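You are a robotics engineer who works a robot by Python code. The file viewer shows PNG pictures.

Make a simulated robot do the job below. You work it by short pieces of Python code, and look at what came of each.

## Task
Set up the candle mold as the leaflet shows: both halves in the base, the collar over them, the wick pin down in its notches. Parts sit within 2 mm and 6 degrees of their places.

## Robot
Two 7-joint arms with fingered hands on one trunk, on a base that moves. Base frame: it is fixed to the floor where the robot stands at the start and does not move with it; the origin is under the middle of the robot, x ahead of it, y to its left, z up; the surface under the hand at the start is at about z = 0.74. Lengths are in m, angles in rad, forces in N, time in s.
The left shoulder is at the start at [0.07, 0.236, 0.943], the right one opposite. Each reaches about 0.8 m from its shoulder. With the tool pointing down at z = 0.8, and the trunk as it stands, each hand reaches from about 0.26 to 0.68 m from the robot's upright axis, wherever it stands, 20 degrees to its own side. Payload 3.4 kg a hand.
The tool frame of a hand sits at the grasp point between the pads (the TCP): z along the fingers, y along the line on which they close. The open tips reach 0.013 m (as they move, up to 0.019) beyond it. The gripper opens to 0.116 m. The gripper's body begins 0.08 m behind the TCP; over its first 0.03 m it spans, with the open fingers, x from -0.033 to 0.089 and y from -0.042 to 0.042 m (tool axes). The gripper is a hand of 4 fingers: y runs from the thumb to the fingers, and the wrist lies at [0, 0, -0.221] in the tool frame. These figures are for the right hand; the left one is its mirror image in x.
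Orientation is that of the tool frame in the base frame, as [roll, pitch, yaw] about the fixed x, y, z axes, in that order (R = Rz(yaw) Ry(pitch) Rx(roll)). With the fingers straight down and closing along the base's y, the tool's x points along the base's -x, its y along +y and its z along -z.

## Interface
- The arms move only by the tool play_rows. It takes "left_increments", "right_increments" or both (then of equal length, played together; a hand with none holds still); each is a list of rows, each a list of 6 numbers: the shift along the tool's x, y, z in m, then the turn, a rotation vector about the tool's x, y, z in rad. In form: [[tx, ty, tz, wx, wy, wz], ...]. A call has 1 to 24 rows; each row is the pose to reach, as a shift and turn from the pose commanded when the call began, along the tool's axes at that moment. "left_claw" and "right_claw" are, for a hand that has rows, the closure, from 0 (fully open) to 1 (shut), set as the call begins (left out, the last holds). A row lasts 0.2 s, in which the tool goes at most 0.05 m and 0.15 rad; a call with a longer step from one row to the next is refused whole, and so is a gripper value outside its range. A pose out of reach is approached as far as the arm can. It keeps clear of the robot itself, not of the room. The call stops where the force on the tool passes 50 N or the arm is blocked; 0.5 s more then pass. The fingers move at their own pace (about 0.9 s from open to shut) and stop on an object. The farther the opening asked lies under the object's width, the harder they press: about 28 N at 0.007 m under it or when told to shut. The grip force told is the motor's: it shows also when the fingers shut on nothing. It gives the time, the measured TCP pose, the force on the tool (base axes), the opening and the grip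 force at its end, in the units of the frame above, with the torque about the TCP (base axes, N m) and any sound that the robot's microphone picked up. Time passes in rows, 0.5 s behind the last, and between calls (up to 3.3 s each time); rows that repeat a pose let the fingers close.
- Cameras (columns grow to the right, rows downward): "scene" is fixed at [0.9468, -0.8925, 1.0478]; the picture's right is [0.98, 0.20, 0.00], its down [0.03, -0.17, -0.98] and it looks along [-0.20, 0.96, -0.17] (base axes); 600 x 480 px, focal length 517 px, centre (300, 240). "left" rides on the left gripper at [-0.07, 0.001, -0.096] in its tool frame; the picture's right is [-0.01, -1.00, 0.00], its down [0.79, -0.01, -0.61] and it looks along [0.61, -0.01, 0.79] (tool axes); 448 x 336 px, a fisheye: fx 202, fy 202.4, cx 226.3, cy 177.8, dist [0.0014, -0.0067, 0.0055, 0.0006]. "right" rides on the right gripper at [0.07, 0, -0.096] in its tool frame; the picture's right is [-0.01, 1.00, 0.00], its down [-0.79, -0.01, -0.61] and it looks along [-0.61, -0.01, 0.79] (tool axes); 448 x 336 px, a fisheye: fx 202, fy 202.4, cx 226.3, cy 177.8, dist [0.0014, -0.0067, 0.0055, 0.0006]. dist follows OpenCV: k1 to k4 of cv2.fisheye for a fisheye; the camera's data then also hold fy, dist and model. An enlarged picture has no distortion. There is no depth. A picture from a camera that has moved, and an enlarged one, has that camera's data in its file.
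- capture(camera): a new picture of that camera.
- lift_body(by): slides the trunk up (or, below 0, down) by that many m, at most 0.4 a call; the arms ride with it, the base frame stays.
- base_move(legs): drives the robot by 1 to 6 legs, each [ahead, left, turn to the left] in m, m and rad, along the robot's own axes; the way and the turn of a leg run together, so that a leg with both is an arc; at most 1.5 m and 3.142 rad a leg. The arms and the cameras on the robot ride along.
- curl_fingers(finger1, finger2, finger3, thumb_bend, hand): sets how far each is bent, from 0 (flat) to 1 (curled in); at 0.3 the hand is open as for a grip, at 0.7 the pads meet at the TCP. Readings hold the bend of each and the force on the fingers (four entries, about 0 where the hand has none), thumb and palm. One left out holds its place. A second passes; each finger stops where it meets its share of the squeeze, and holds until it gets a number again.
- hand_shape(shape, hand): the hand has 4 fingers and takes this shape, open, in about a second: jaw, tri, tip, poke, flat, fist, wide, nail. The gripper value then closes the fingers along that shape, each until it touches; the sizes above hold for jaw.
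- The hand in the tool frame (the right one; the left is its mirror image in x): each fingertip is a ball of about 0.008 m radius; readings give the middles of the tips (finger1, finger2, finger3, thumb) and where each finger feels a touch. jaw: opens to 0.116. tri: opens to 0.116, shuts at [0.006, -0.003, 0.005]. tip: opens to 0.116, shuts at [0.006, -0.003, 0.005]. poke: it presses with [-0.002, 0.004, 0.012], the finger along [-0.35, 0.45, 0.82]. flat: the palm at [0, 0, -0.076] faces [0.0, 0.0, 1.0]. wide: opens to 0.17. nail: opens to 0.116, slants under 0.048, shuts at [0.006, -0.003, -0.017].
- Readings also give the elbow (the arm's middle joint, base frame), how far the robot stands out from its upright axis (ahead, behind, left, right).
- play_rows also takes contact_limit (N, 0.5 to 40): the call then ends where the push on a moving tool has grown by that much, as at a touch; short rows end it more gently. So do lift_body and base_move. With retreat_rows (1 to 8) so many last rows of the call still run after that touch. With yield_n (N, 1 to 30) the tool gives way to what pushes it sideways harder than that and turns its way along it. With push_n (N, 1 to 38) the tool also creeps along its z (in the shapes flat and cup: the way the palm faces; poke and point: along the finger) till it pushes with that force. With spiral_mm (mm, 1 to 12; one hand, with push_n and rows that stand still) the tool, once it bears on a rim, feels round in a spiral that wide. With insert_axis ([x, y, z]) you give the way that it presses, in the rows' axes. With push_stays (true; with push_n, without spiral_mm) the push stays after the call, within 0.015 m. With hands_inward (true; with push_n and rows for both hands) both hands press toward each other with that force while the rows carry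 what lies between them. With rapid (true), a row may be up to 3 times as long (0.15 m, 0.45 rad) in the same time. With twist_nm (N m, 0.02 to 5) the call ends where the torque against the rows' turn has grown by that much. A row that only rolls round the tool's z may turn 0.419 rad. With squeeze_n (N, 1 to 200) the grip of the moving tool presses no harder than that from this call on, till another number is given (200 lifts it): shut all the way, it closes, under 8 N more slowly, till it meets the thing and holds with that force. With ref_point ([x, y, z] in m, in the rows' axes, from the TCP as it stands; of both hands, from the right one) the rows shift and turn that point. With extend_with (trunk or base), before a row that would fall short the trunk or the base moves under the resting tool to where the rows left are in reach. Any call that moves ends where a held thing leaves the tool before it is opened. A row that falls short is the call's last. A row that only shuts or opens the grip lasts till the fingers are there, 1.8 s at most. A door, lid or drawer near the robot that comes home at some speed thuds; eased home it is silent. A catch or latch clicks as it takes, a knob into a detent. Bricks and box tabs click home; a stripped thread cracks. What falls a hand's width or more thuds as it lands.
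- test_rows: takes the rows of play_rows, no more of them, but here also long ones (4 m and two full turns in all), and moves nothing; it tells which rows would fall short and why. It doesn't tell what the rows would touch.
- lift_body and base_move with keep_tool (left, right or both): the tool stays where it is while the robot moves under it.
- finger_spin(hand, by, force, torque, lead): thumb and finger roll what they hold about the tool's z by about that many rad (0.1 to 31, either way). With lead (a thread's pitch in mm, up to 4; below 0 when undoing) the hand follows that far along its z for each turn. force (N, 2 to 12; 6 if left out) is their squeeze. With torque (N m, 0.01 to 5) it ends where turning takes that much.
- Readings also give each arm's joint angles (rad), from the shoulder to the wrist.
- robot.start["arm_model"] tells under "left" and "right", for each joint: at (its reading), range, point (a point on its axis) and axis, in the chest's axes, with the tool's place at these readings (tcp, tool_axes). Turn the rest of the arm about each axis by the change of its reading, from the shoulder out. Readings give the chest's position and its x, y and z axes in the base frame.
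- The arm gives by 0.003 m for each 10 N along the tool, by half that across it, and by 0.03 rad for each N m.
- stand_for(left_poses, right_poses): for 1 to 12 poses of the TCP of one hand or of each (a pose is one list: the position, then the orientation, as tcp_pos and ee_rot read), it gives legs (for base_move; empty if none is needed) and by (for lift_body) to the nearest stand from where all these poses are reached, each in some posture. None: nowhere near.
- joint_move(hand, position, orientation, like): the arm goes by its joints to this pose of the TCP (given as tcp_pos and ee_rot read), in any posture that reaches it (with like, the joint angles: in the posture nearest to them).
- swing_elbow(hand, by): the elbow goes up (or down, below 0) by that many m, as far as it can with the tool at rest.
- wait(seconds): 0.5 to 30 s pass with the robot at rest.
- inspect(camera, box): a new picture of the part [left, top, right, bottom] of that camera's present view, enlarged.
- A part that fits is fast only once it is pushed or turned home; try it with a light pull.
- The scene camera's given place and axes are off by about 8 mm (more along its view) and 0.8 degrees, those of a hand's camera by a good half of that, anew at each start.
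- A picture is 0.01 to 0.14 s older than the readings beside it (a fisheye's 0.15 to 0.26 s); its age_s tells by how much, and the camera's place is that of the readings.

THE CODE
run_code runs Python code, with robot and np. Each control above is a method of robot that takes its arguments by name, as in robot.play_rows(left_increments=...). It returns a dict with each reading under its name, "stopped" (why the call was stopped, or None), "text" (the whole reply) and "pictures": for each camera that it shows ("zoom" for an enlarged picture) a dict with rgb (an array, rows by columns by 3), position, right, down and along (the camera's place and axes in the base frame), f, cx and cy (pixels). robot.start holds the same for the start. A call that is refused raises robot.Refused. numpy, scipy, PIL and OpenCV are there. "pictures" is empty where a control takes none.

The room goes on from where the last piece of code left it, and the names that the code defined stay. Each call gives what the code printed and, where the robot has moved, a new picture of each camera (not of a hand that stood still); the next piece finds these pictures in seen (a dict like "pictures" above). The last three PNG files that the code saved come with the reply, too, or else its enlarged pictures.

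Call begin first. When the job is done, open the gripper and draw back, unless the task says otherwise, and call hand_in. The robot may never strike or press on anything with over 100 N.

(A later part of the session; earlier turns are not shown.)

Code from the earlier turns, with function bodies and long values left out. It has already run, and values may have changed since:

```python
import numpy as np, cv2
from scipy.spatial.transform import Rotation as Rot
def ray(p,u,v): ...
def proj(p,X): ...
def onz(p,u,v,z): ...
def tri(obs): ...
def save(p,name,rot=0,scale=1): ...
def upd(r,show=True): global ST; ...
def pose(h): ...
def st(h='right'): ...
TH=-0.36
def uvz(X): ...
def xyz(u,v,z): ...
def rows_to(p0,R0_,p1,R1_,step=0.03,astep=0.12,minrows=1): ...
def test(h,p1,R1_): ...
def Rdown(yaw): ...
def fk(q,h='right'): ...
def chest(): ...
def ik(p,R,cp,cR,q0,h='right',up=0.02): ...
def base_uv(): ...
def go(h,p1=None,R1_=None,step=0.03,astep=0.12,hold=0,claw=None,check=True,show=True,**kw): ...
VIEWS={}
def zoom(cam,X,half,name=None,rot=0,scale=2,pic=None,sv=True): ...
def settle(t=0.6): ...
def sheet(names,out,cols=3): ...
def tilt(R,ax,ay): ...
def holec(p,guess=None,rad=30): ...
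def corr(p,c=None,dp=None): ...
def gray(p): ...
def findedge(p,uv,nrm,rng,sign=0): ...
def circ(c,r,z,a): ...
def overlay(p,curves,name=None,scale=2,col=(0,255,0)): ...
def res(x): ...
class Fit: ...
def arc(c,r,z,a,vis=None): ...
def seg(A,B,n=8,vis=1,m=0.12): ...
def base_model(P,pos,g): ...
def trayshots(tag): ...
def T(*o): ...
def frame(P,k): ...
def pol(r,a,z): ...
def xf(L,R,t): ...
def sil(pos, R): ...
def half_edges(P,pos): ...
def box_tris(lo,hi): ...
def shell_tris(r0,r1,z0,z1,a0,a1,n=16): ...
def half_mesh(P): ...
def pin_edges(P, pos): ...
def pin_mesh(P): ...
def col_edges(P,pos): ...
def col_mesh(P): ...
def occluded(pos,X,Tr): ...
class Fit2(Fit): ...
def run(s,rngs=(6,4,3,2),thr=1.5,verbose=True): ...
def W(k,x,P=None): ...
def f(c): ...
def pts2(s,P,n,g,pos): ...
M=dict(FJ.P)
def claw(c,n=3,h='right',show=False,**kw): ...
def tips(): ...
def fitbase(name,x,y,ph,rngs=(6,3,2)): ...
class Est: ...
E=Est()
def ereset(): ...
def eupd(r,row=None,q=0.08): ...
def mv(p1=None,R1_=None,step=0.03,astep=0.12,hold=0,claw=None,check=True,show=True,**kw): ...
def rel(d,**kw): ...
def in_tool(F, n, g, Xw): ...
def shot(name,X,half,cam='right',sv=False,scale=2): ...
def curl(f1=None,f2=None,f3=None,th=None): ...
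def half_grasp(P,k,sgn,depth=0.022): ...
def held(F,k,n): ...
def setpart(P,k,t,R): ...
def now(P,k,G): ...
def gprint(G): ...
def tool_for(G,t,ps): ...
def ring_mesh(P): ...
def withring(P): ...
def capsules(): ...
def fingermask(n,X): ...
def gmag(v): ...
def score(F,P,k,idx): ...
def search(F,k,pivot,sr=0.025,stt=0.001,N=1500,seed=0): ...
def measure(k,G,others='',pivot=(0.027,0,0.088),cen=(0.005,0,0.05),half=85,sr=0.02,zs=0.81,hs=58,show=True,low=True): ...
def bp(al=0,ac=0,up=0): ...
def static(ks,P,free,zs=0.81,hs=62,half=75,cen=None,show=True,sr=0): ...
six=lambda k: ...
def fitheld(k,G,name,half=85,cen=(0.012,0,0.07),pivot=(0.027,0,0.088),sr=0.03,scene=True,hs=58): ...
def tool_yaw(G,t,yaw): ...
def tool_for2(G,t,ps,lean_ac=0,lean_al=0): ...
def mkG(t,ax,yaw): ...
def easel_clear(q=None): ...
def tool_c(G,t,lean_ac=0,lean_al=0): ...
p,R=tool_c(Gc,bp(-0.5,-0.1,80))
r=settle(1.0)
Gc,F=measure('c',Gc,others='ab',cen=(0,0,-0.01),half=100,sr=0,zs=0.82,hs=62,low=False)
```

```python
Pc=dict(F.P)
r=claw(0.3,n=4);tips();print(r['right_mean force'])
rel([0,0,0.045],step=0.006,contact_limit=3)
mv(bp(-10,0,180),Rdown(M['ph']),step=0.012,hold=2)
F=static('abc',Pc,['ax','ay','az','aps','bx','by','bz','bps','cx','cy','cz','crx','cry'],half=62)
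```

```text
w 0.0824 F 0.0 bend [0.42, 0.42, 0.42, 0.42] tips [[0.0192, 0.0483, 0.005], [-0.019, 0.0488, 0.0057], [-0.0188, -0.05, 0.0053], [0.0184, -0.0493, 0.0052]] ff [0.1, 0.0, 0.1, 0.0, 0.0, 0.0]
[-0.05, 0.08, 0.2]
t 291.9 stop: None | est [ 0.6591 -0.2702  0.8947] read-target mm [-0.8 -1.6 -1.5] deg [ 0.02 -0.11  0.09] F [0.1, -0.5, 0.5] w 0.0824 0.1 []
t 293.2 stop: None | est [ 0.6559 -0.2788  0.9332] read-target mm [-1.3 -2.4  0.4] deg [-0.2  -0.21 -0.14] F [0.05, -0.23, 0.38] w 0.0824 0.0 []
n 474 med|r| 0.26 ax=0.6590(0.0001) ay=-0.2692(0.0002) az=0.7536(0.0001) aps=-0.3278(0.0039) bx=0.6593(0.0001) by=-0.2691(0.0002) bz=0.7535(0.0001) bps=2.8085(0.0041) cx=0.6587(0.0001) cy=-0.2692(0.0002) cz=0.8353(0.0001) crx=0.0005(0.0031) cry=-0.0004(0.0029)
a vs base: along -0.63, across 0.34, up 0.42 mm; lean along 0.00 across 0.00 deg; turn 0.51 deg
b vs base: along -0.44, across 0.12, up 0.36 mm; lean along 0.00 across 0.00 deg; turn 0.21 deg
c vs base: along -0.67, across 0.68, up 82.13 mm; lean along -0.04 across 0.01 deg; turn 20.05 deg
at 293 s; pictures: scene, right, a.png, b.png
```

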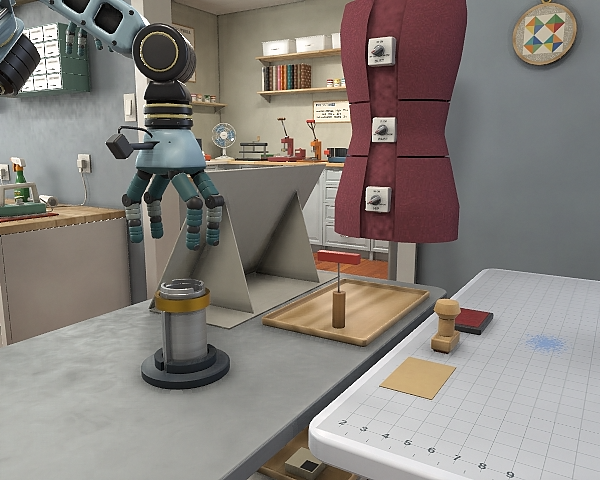

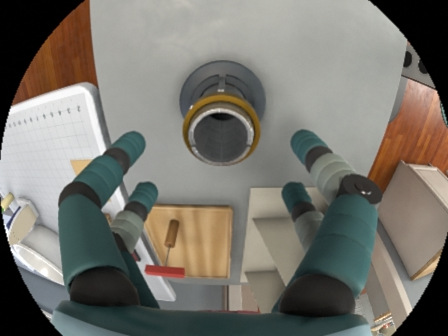

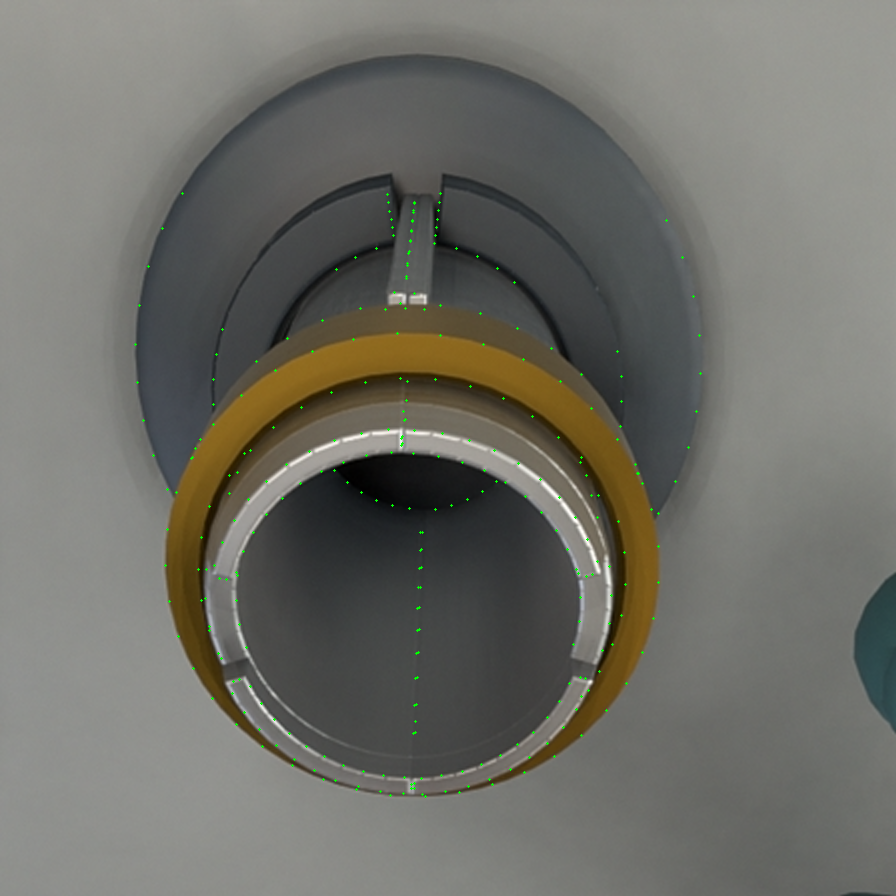

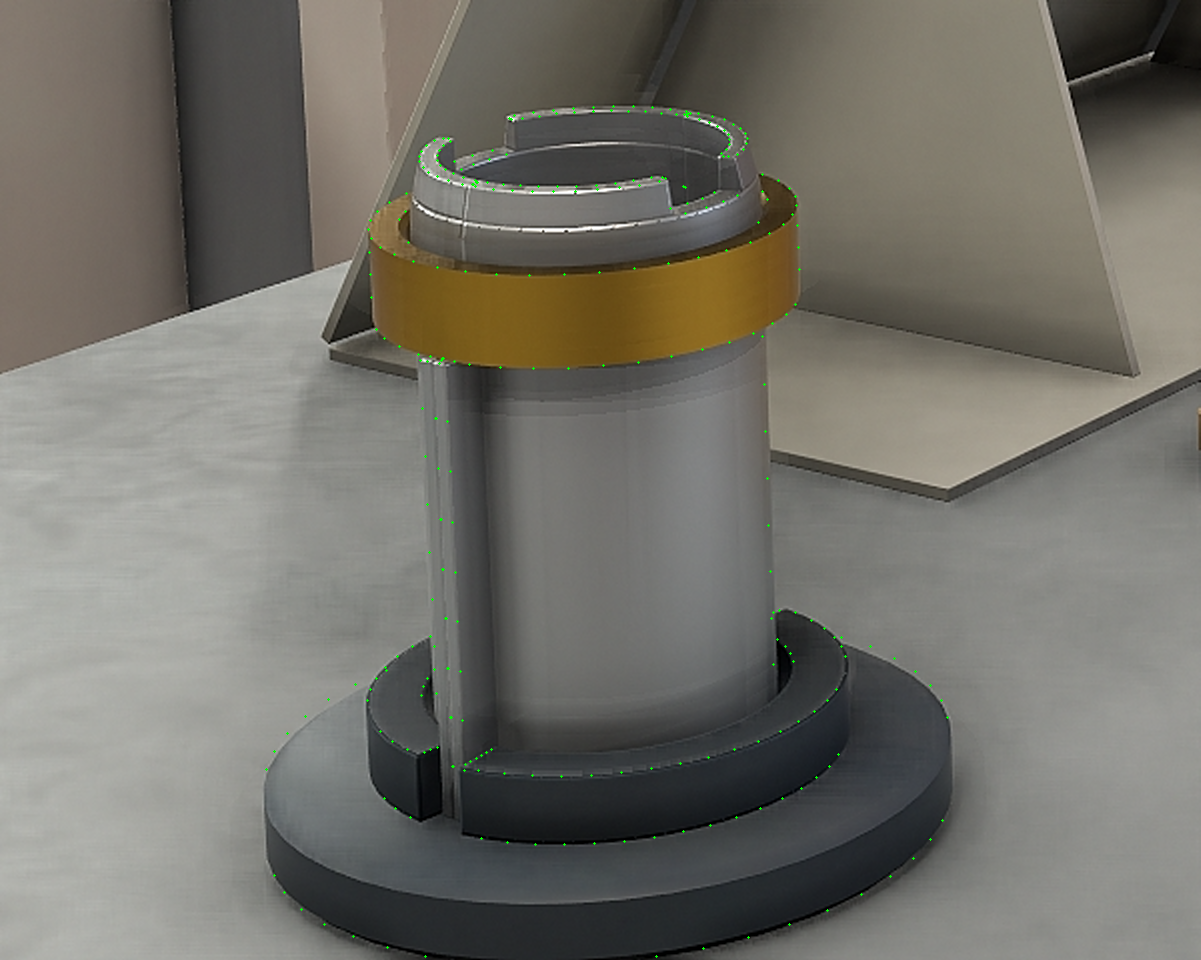

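```python
M.update({k:F.P[k] for k in six('a')+six('b')+six('c') if k in F.P})
r=upd(robot.lift_body(by=0.05));ereset()
mv(xyz(0.745,0.0,0.975),Rdown(TH+0.8))
(u,v),h=base_uv()
r=upd(robot.base_move(legs=[[0.03-v,-(0.105-u),0]]));ereset();print(base_uv(),uvz(E.p))
def pin_grasp(P):
    R=Rdown(P['pps']);return np.array([P['px'],P['py'],P['pz']-0.0043+0.005])+R.apply([0.0135,0,0]),R
pg,Rg=pin_grasp(M)
mv([pg[0],pg[1],0.96],Rg,claw=0.72);st();print(easel_clear())
mv([pg[0],pg[1],0.905],Rg,step=0.012,hold=2);tips();print(easel_clear())
shot('pp0',W('p',(0,0,-0.03),M),70);shot('pp0s',W('p',(0,0,-0.04),M),50,'scene')
for n in['pp0','pp0s']: VIEWS[n]['caps']=capsules()
F=Fit2(M,six('p'),[('pp0','h'),('pp0s','s')],'p','p',extra=fingermask,sig_t=0).run(rngs=(7,4,2),thr=3);F.show('pp0',name='a.png');F.show('pp0s',name='b.png')
print({k:round(float(M[k]),4) for k in six('p')})
```

```text
t 294.6 stopped: None
t 296.6 stop: None | est [ 0.6973 -0.2627  0.9751] read-target mm [ 0.2 -0.6  0.1] deg [-0.2   0.22  0.09] F [0.4, -0.2, 0.0] w 0.0824 0.0 []
t 298.3 stopped: None
(array([0.1132, 0.0246]), 1.565) [0.8071 0.0972 0.9737]
t 300.3 stop: None | est [ 0.8314 -0.0614  0.9608] read-target mm [-1.5 -1.3  1.4] deg [ 0.   -0.43 -0.05] F [0.0, -0.2, -0.3] w 0.0321 0.1 []
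  tcp_pos [0.8308, -0.0619, 0.9614];  ee_rot [3.139, 0.007, 2.787];  ft_force [0.0, -0.2, -0.3];  torque [0.03, -0.01, -0.03];  grip_width 0.0321;  grip_force 0.1;  finger forces [0.0, 0.0, 0.0, 0.1, 0.0, 0.1];  joint angles [0.407, 2.065, -1.244, 1.422, -0.881, 0.956, 2.36];  elbow [0.5782, -0.1519, 1.3441]; base [0.1145, -0.0168, 1.205] chest [0.1129, -0.0115, 1.2418]
0.248
t 301.8 stop: None | est [ 0.8314 -0.0611  0.9057] read-target mm [-2.1 -1.1  1.6] deg [ 0.12 -0.11  0.12] F [0.61, -0.31, -0.17] w 0.0322 0.1 []
   w 0.0322 F 0.1 bend [0.59, 0.59, 0.59, 0.59] tips [[0.0192, 0.0241, 0.0045], [-0.0188, 0.0242, 0.0048], [-0.0188, -0.0245, 0.0053], [0.0186, -0.0242, 0.0054]] ff [0.0, 0.0, 0.1, 0.1, 0.0, 0.0]
0.21
n 119 med|r| 0.3 px=0.8443(0.0001) py=-0.0644(0.0001) pz=0.8722(0.0001) pps=-0.3573(0.0027) prx=0.0012(0.0064) pry=-0.0186(0.0022)
{'px': 0.845, 'py': -0.0653, 'pz': 0.8723, 'pps': -0.3537, 'prx': 0.0071, 'pry': -0.0118}
at 302 s; pictures: scene, right, left, a.png, b.png
```

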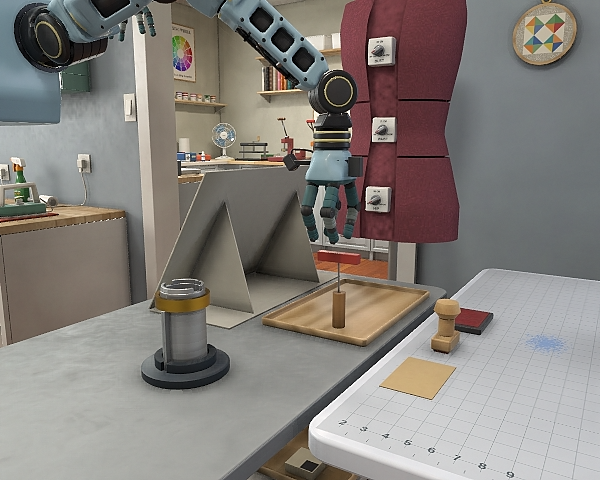

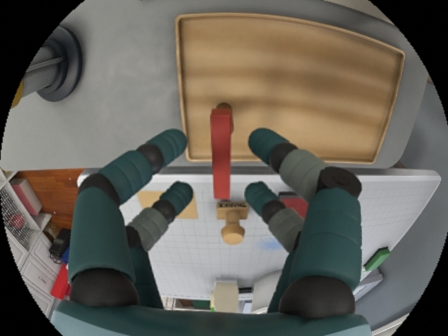

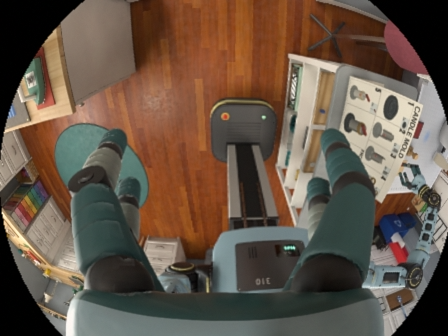

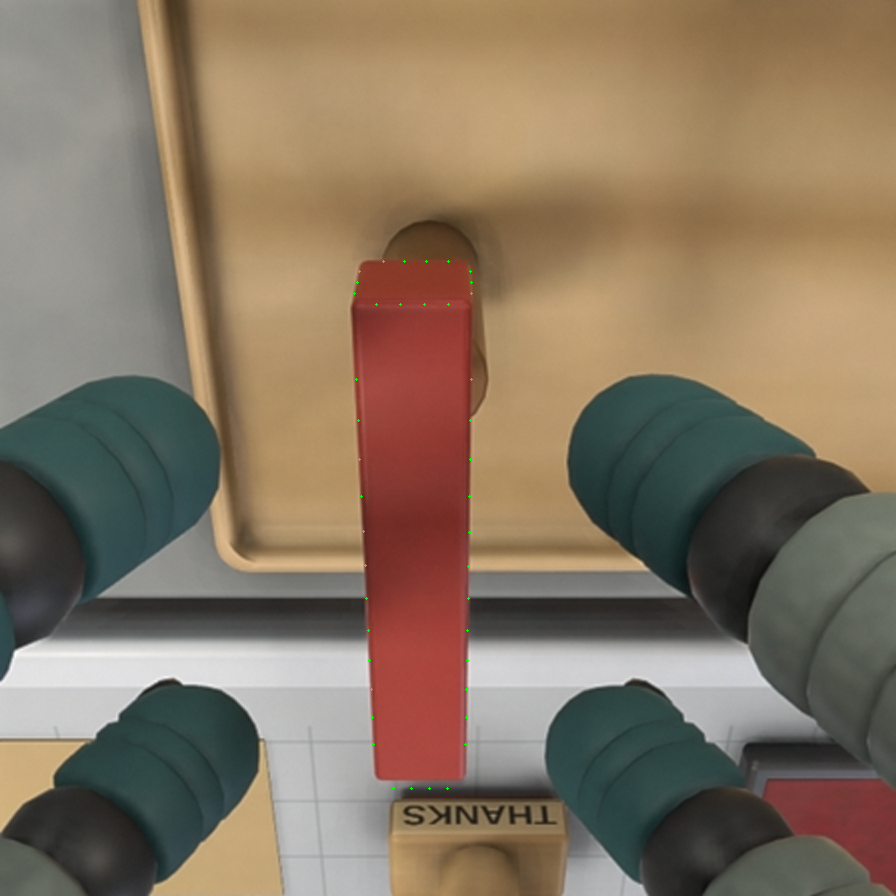

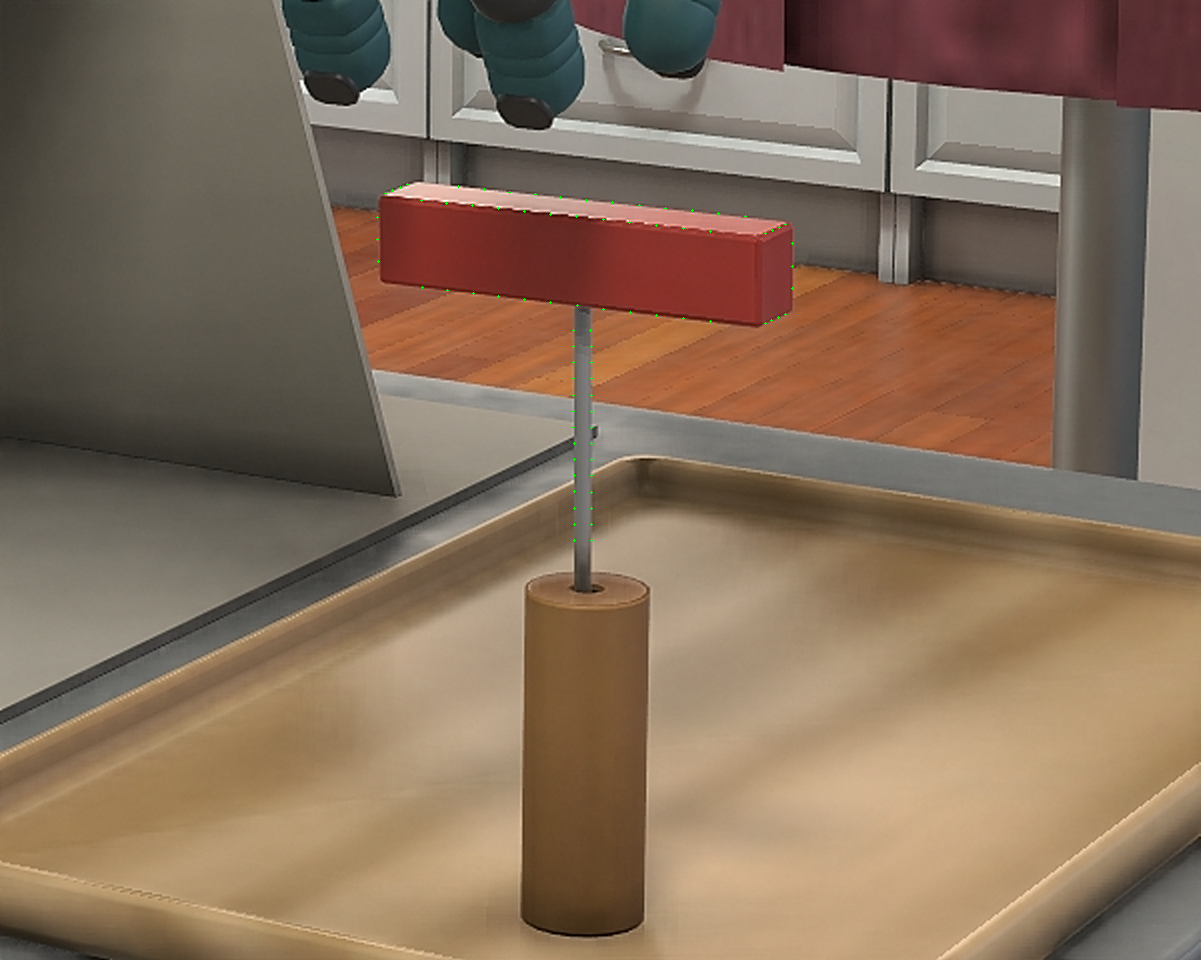

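```python
Pp=dict(F.P);pg,Rg=pin_grasp(Pp)
claw(0.79);tips()
mv(pg,Rg,step=0.004,hold=3,contact_limit=2.5)
shot('pp1',W('p',(0,0,-0.008),M),85);shot('pp1s',W('p',(0,0,-0.02),M),40,'scene')
for n in['pp1','pp1s']: VIEWS[n]['caps']=capsules()
F=Fit2(Pp,[],[('pp1','h'),('pp1s','s')],'p','p',extra=fingermask);F.sigf={'h':2,'s':0.1};F.run(rngs=(8,4,2),thr=3);F.show('pp1',name='a.png');F.show('pp1s',name='b.png')
def heldc(F,k,name):
    pf=F.cam(name,'h');p0=corr(VIEWS[name]);dR=Rot.from_matrix(np.c_[pf['right'],pf['down'],pf['along']]@np.c_[p0['right'],p0['down'],p0['along']].T)
    p,R=VIEWS[name]['E'];ep=pf['position']+dR.apply(p-p0['position']);eR=dR*R
    Rk,t=frame(F.P,k);G=(eR.inv().apply(t-ep),eR.inv()*Rot.from_matrix(Rk));gprint(G);return G
Gp=heldc(F,'p','pp1')
```

```text
w 0.0236 F 0.0 bend [0.62, 0.62, 0.62, 0.62] tips [[0.0195, 0.0206, 0.0044], [-0.0189, 0.0201, 0.0049], [-0.0192, -0.0197, 0.0054], [0.0197, -0.0194, 0.0053]] ff [0.0, 0.0, 0.0, 0.0, 0.0, 0.0]
t 305.7 stop: None | est [ 0.8314 -0.0593  0.8732] read-target mm [-0.8  1.   0.9] deg [ 0.01 -0.07 -0.36] F [0.34, -0.15, -0.33] w 0.0238 0.0 []
n 95 med|r| 0.25 
in tool mm [-14.    0.1  -0.1] axis deg [ 0.98 -0.43] yaw 179.79
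at 306 s; pictures: scene, right, a.png, b.png
```

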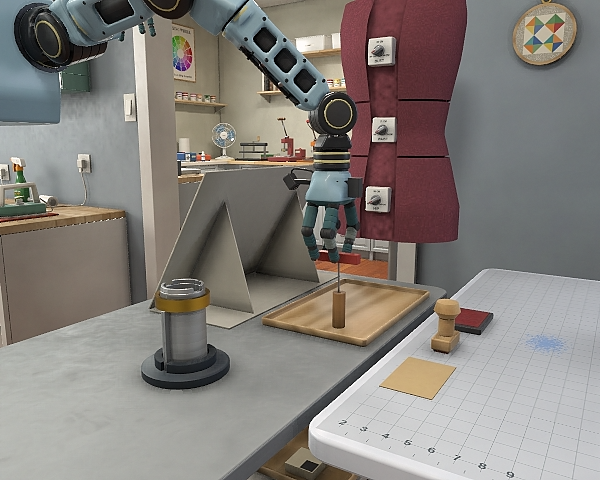

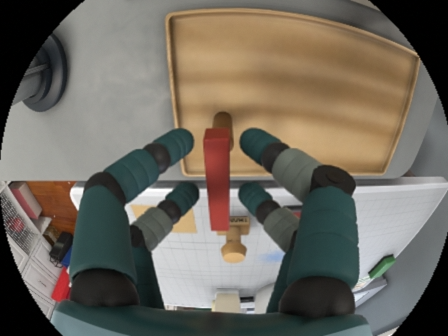

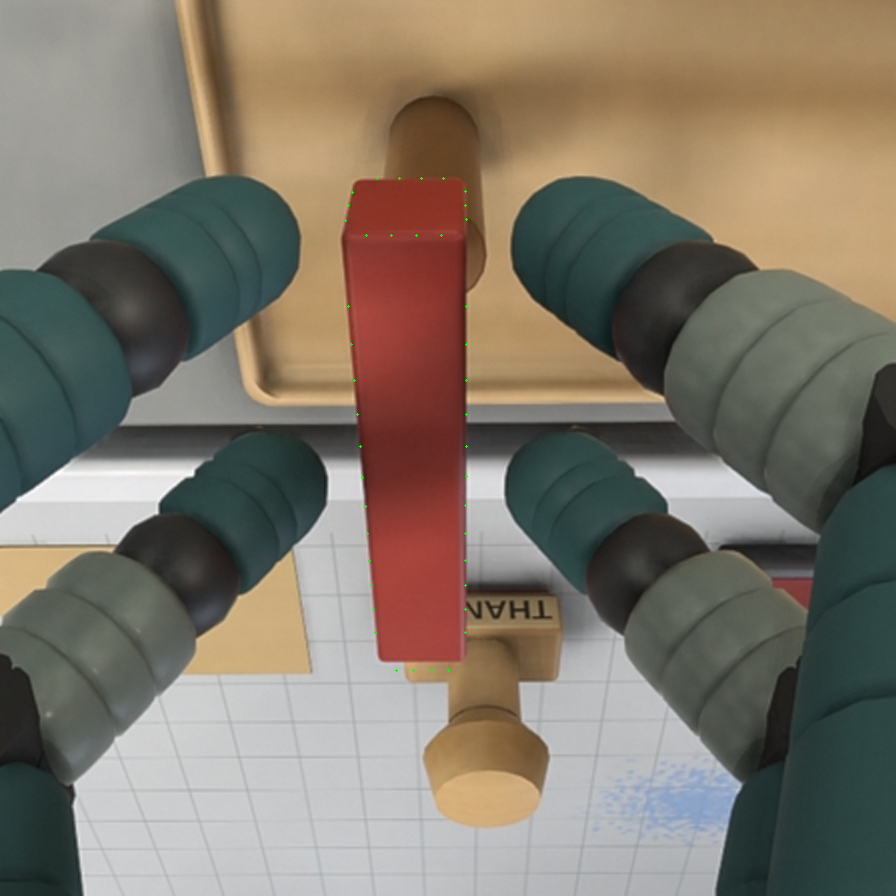

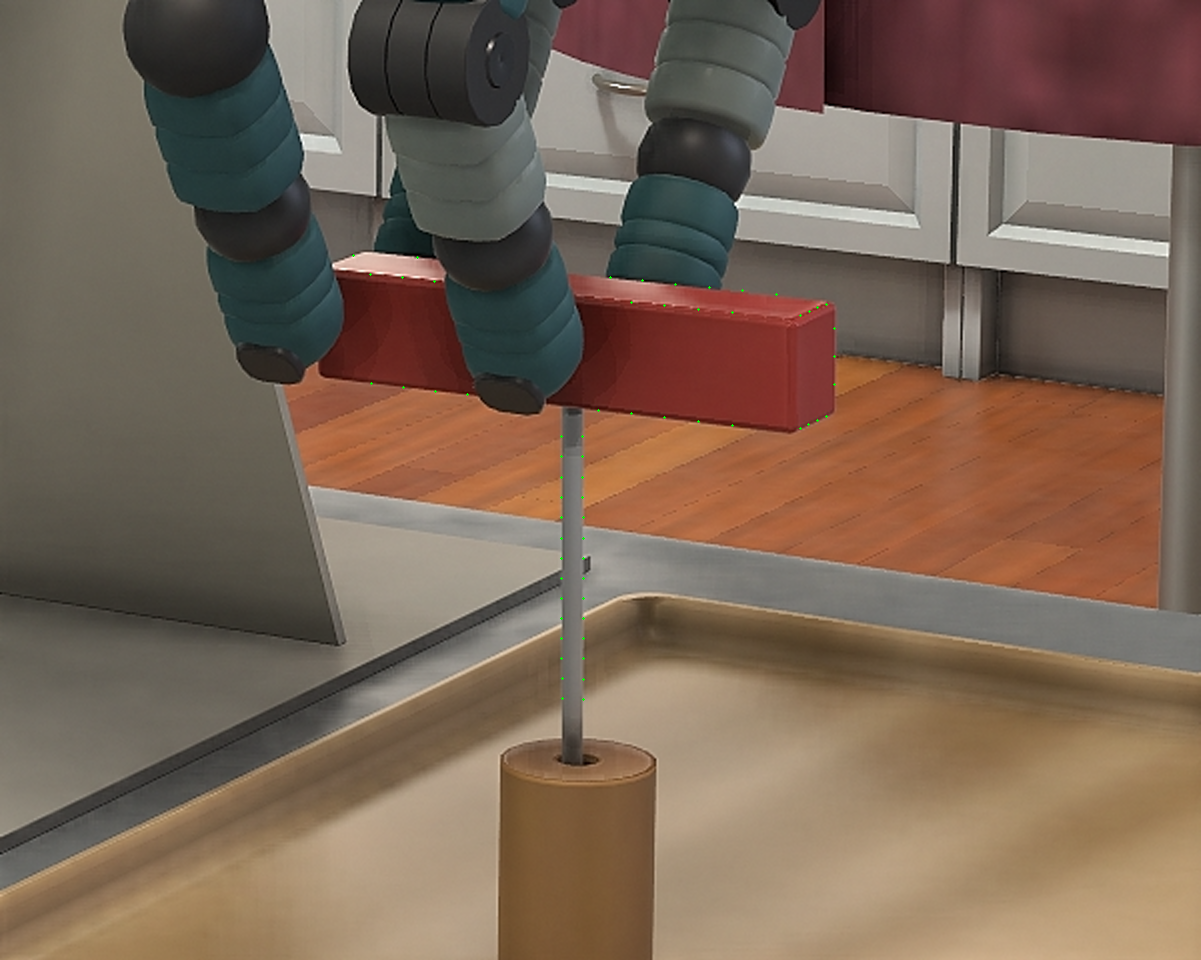

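```python
mv(E.p+E.R.apply([-0.001,0,-0.0004]),hold=2,check=False)
r=claw(1.0,n=5,squeeze_n=10);tips();print(r['right_mean force'],r['right_torque'])
shot('s0',W('p',(0,0,-0.06),M),48,'scene',sv=True,scale=1.5)
r=rel([0,0,0.012],step=0.0015,hold=2,check=False,contact_limit=3);tips()
shot('s1',W('p',(0,0,-0.06),M),48,'scene',sv=True,scale=1.5);
```

```text
t 306.4 stop: None | est [ 0.8319 -0.0598  0.8738] read-target mm [-1.3 -0.2  0.6] deg [ 0.01 -0.04 -0.17] F [-0.08, 0.12, 0.21] w 0.0238 0.1 []
   w 0.0083 F 9.5 bend [0.66, 0.67, 0.67, 0.68] tips [[0.0189, 0.0131, 0.0041], [-0.0188, 0.0124, 0.0046], [-0.0196, -0.0117, 0.0044], [0.0188, -0.0111, 0.0046]] ff [9.6, 8.7, 8.4, 0.1, 10.0, 0.0]
[0.14, 0.1, 0.06] [0.03, -0.02, -0.01]
t 310.4 stop: None | est [ 0.8318 -0.0603  0.8859] read-target mm [-0.5 -1.8  0.3] deg [ 0.05  0.08 -0.12] F [-0.1, -0.23, -0.33] w 0.0083 9.9 []
   w 0.0083 F 9.9 bend [0.66, 0.67, 0.67, 0.68] tips [[0.0189, 0.0131, 0.0041], [-0.0188, 0.0124, 0.0046], [-0.0196, -0.0117, 0.0044], [0.0188, -0.0111, 0.0046]] ff [9.8, 8.6, 8.5, 0.0, 10.1, 0.1]
at 310 s; pictures: scene, right, s0.png, s1.png
```

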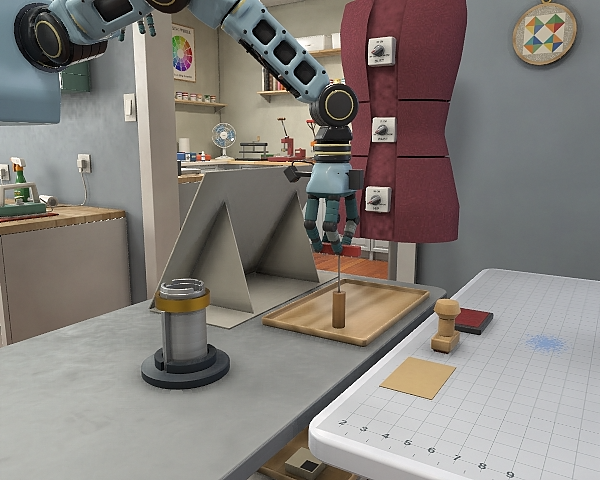

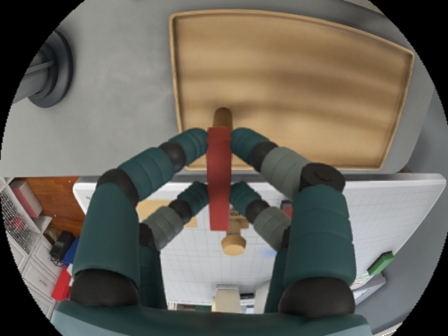

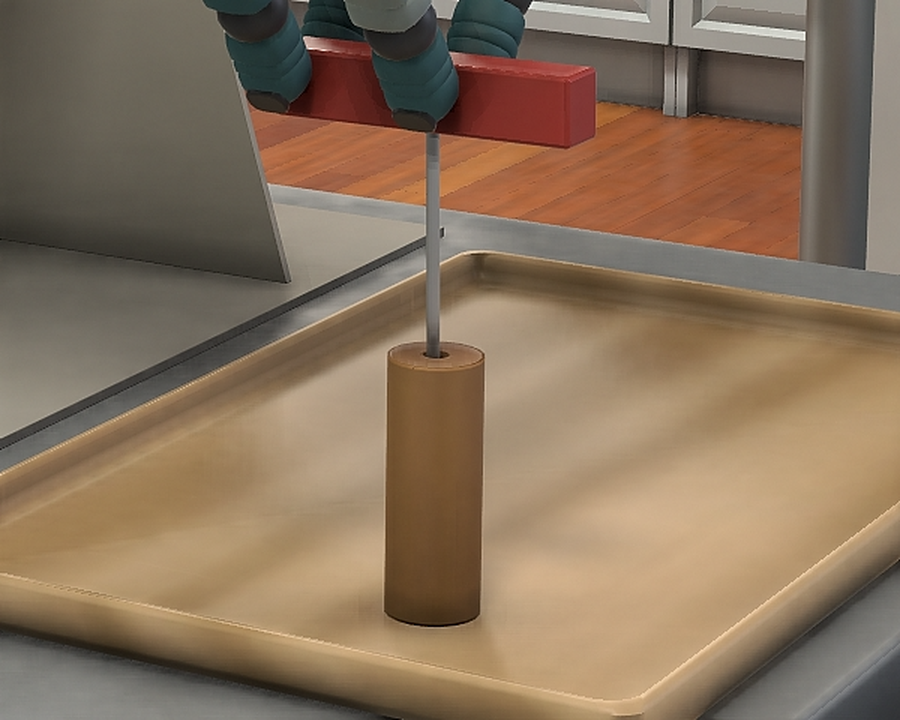

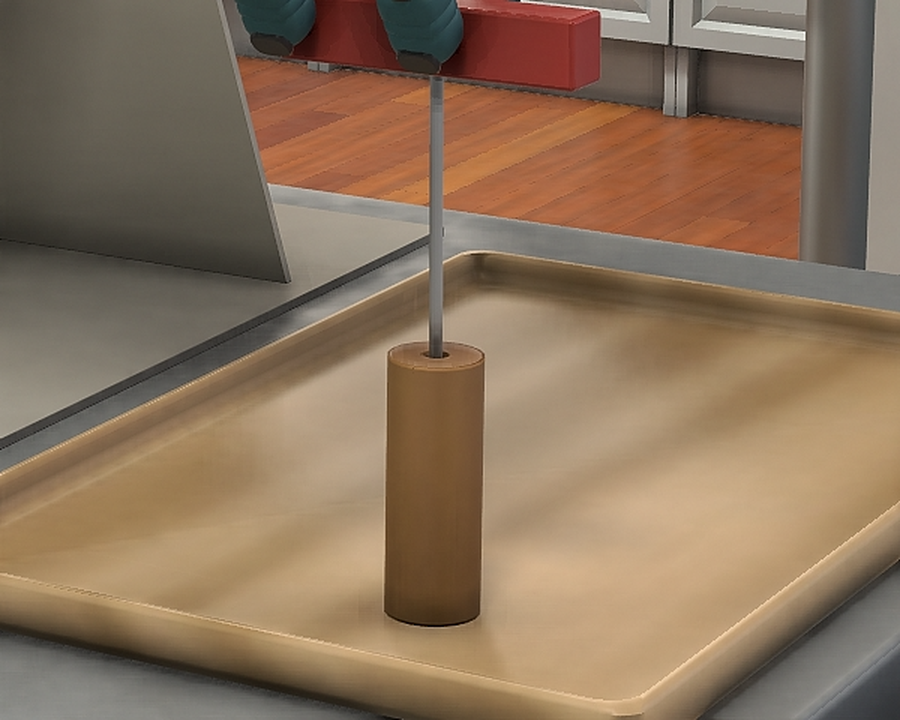

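```python
r=rel([-0.0005,0,0.058],step=0.003,hold=2,contact_limit=3);tips()
Gp=(np.array([-0.013,0.0006,0.0003]),Gp[1])
P=now(M,'p',Gp)
z=shot('s1',W('p',(0,0,-0.075),P),52,'scene',sv=True,scale=2)
Gp,F=fitheld('p',Gp,'pp2',half=85,cen=(0,0,-0.02),pivot=(0,0,-0.004),sr=0,hs=50)
save(VIEWS['s1'],'c.png',0,2)
```

```text
t 315.0 stop: None | est [ 0.8315 -0.061   0.9443] read-target mm [ 0.6 -2.   1.1] deg [ 0.03  0.06 -0.08] F [-0.15, -0.03, -0.07] w 0.0084 9.8 []
   w 0.0084 F 9.8 bend [0.67, 0.67, 0.67, 0.68] tips [[0.0188, 0.0125, 0.0048], [-0.0188, 0.0124, 0.0046], [-0.0196, -0.0117, 0.0044], [0.0188, -0.0111, 0.0046]] ff [10.7, 8.5, 8.5, 0.0, 10.7, 0.0]
n 91 med|r| 0.25 px=0.8447(0.0002) py=-0.0654(0.0009) pz=0.9436(0.0002) pps=-0.3756(0.0057) prx=-0.0045(0.0089) pry=-0.0131(0.0029)
in tool mm [-13.9   0.5   1.2] axis deg [0.77 0.  ] yaw -179.2
at 315 s; pictures: scene, right, a.png, b.png, c.png
```

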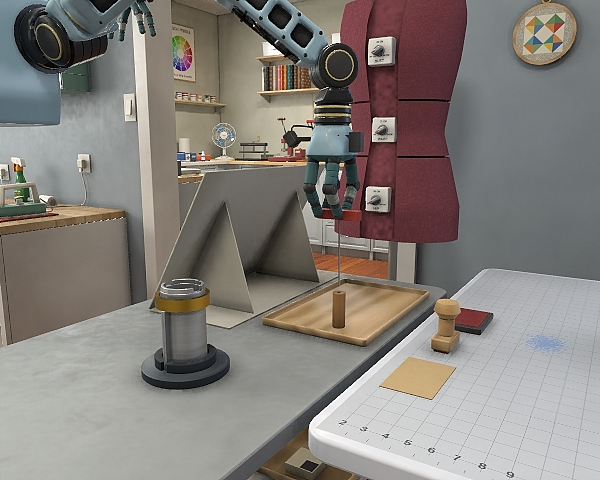

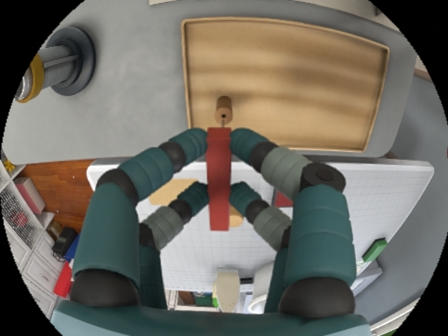

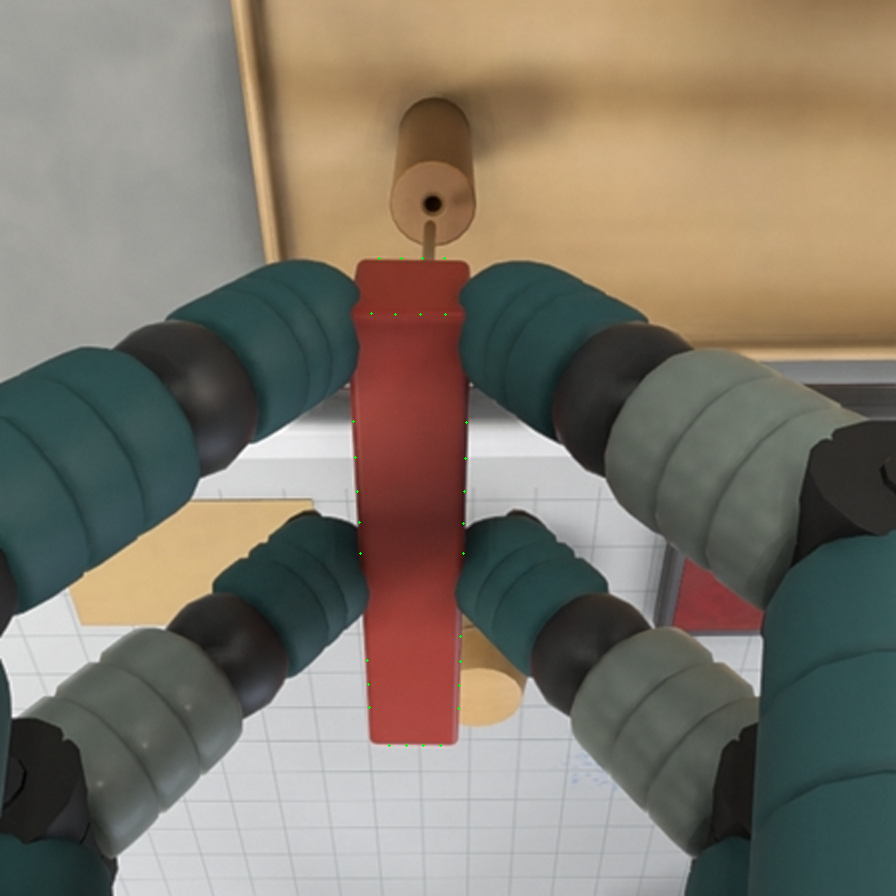

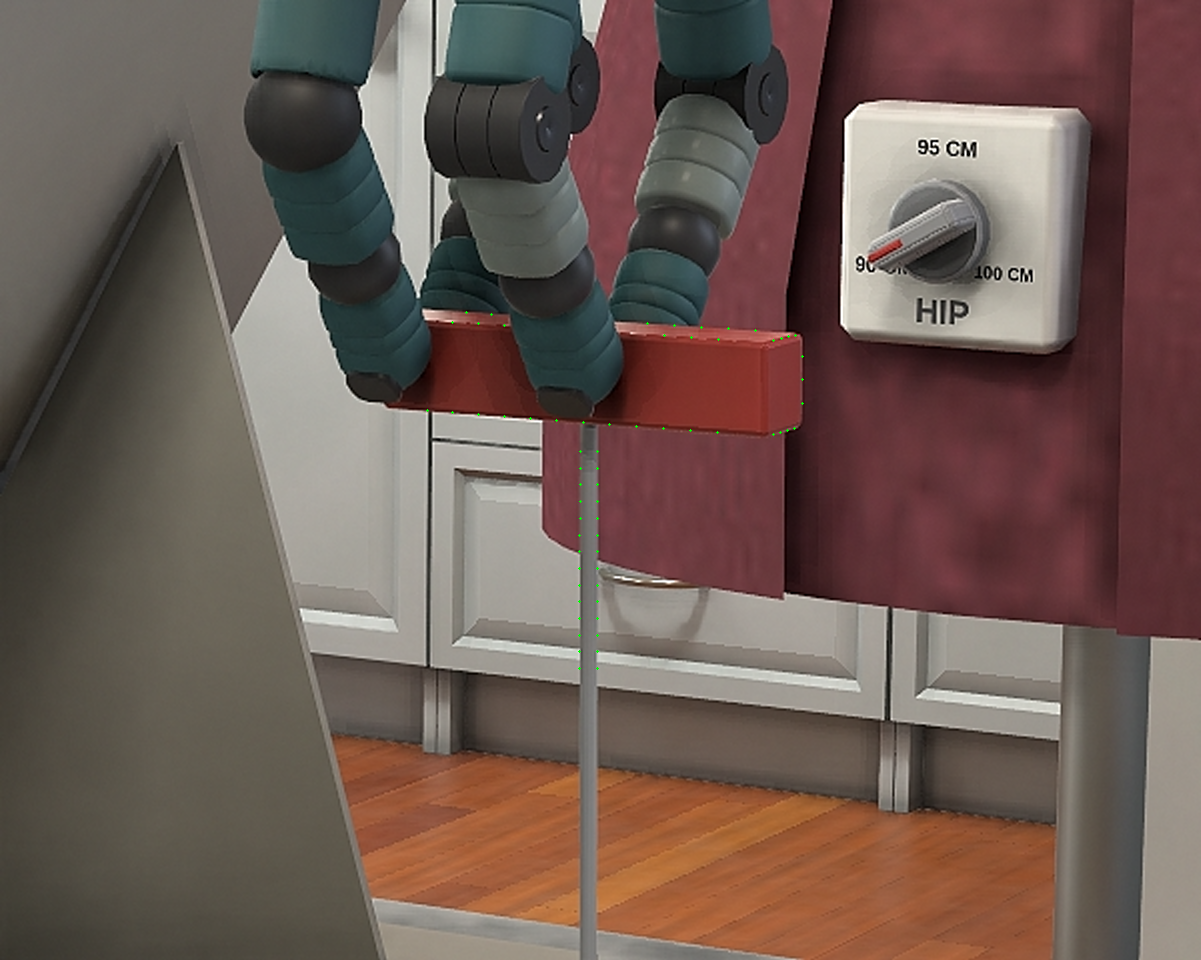

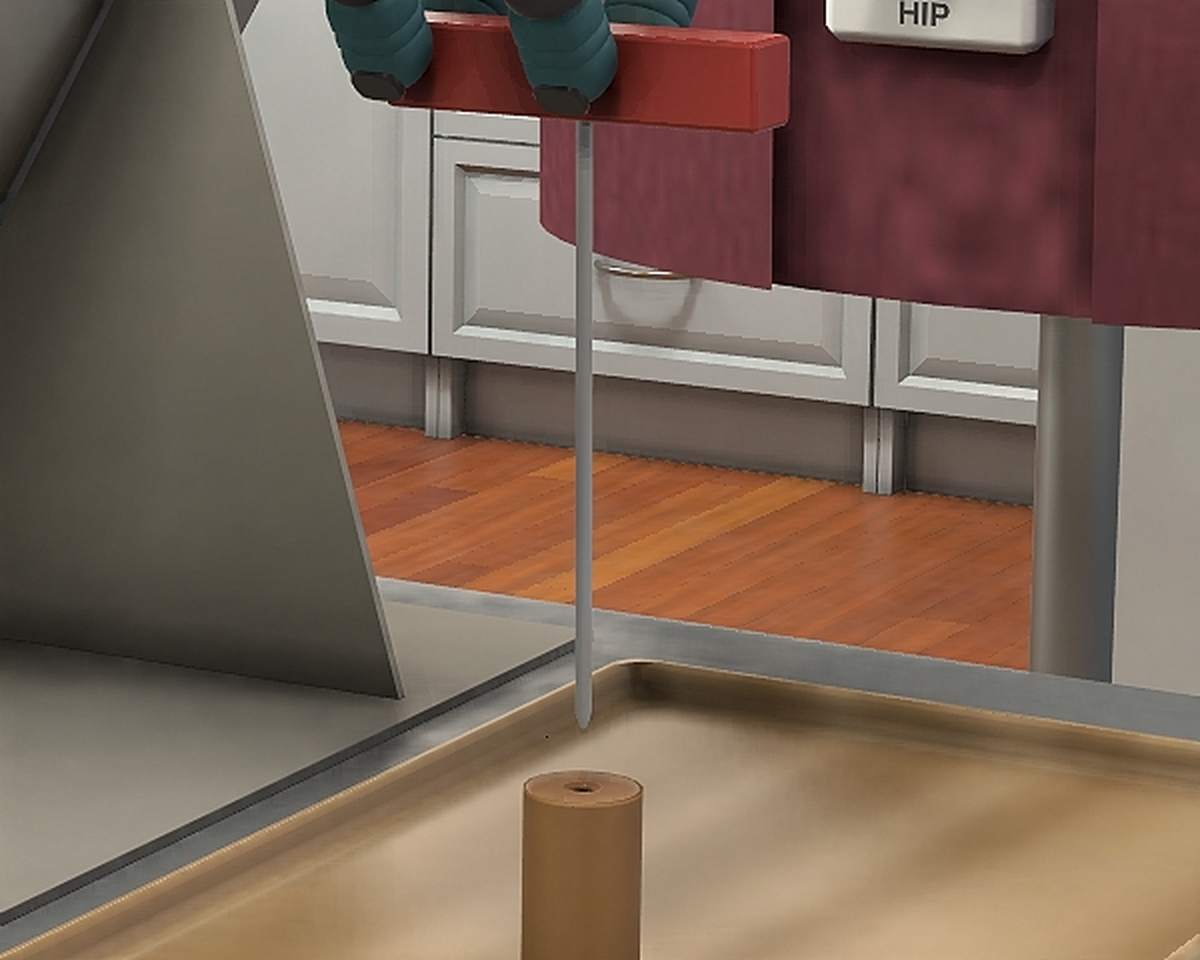

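```python
X,e=tri([(F.cam('pp2','h'),429/2,221/2),(corr(VIEWS['s1']),584/2,729/2)]);R_,t_=frame(F.P,'p');print(R_.T@(X-t_),e)
M['pVis']=0.134
rel([0,0,0.066],step=0.012)
mv(xyz(0.80,0.12,1.01),E.R,step=0.02)
(u,v),h=base_uv()
r=upd(robot.base_move(legs=[[-0.06-v,0,0],[0,u-0.01,0]]));ereset();print(base_uv(),uvz(E.p));st()
psP=M['ph']-np.pi/2
p,R=tool_for2(Gp,bp(-0.3,0,250),psP);mv(p,R,step=0.015,astep=0.05,hold=3);st();tips()
Gp,F=measure('p',Gp,others='abc',cen=(0,0,-0.04),half=80,pivot=(0,0,-0.004),sr=0.008,zs=0.915,hs=78,low=False)
```

```text
[ 0.      0.0009 -0.1281] [0.0001, 0.0001]
t 316.7 stop: None | est [ 0.8314 -0.0608  1.0105] read-target mm [-0.3  0.5  0.6] deg [-0.02 -0.07 -0.06] F [0.1, 0.6, -0.8] w 0.0084 10.1 []
t 318.6 stop: None | est [ 0.7917 -0.1693  1.0098] read-target mm [ 1.8  0.5 -0.6] deg [ 0.14  0.02 -0.04] F [0.1, 0.4, 0.2] w 0.0084 9.8 []
t 321.4 stopped: None
(array([ 0.0089, -0.0574]), 1.5670000000000002) [0.6999 0.0354 1.0097]
  tcp_pos [0.6675, -0.2134, 1.0097];  ee_rot [3.141, 0.001, 2.778];  ft_force [-0.7, 0.5, 0.2];  torque [-0.02, -0.03, 0.0];  grip_width 0.0087;  grip_force 9.3;  finger forces [10.6, 9.6, 9.3, 0.0, 10.6, 0.0];  joint angles [0.595, 2.34, -1.522, 1.536, -0.778, 0.99, 2.103];  elbow [0.3998, -0.2411, 1.3843]; base [-0.0119, -0.0569, 1.207] chest [-0.0104, -0.0564, 1.2401]
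t 322.8 stop: None | est [ 0.6451 -0.2651  1.0042] read-target mm [-1.9 -0.1 -0.6] deg [-0.28  0.   -0.04] F [-0.4, -0.42, -0.42] w 0.0087 10.0 []
  tcp_pos [0.6442, -0.2652, 1.0039];  ee_rot [-3.137, -0.012, 2.818];  ft_force [0.4, 0.0, 0.3];  torque [-0.01, -0.01, -0.03];  grip_width 0.0087;  grip_force 10.0;  finger forces [10.4, 9.6, 9.3, 0.0, 10.7, 0.0];  joint angles [0.672, 2.396, -1.665, 1.529, -0.759, 0.984, 1.936];  elbow [0.3808, -0.2582, 1.3818]; base [-0.012, -0.0569, 1.207] chest [-0.0105, -0.056, 1.2401]
   w 0.0087 F 10.0 bend [0.67, 0.67, 0.67, 0.68] tips [[0.0188, 0.0125, 0.0048], [-0.0188, 0.0124, 0.0046], [-0.0196, -0.0117, 0.0044], [0.0188, -0.0122, 0.0046]] ff [10.4, 9.6, 9.3, 0.0, 10.7, 0.0]
search 488 -> 561
n 431 med|r| 0.26 px=0.6582(0.0002) py=-0.2690(0.0002) pz=1.0038(0.0001) pps=-0.3429(0.0043) prx=0.0147(0.0025) pry=-0.0093(0.0023)
tool est moved mm [ 0.1  0.2 -0.1] deg [ 0.04  0.1  -0.03] scene dp [ 0.1  0.  -0.2 -0.2  0.1  0.2]
in tool mm [-13.7   0.3   0.1] axis deg [ 1.07 -1.1 ] yaw -178.9
vs base: along slot -0.64, across(+ to robot) 1.15, up 250.66 mm; lean along -0.97 across 0.22 deg; turn -0.35 deg
at 323 s; pictures: scene, right, left, a.png, b.png
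```

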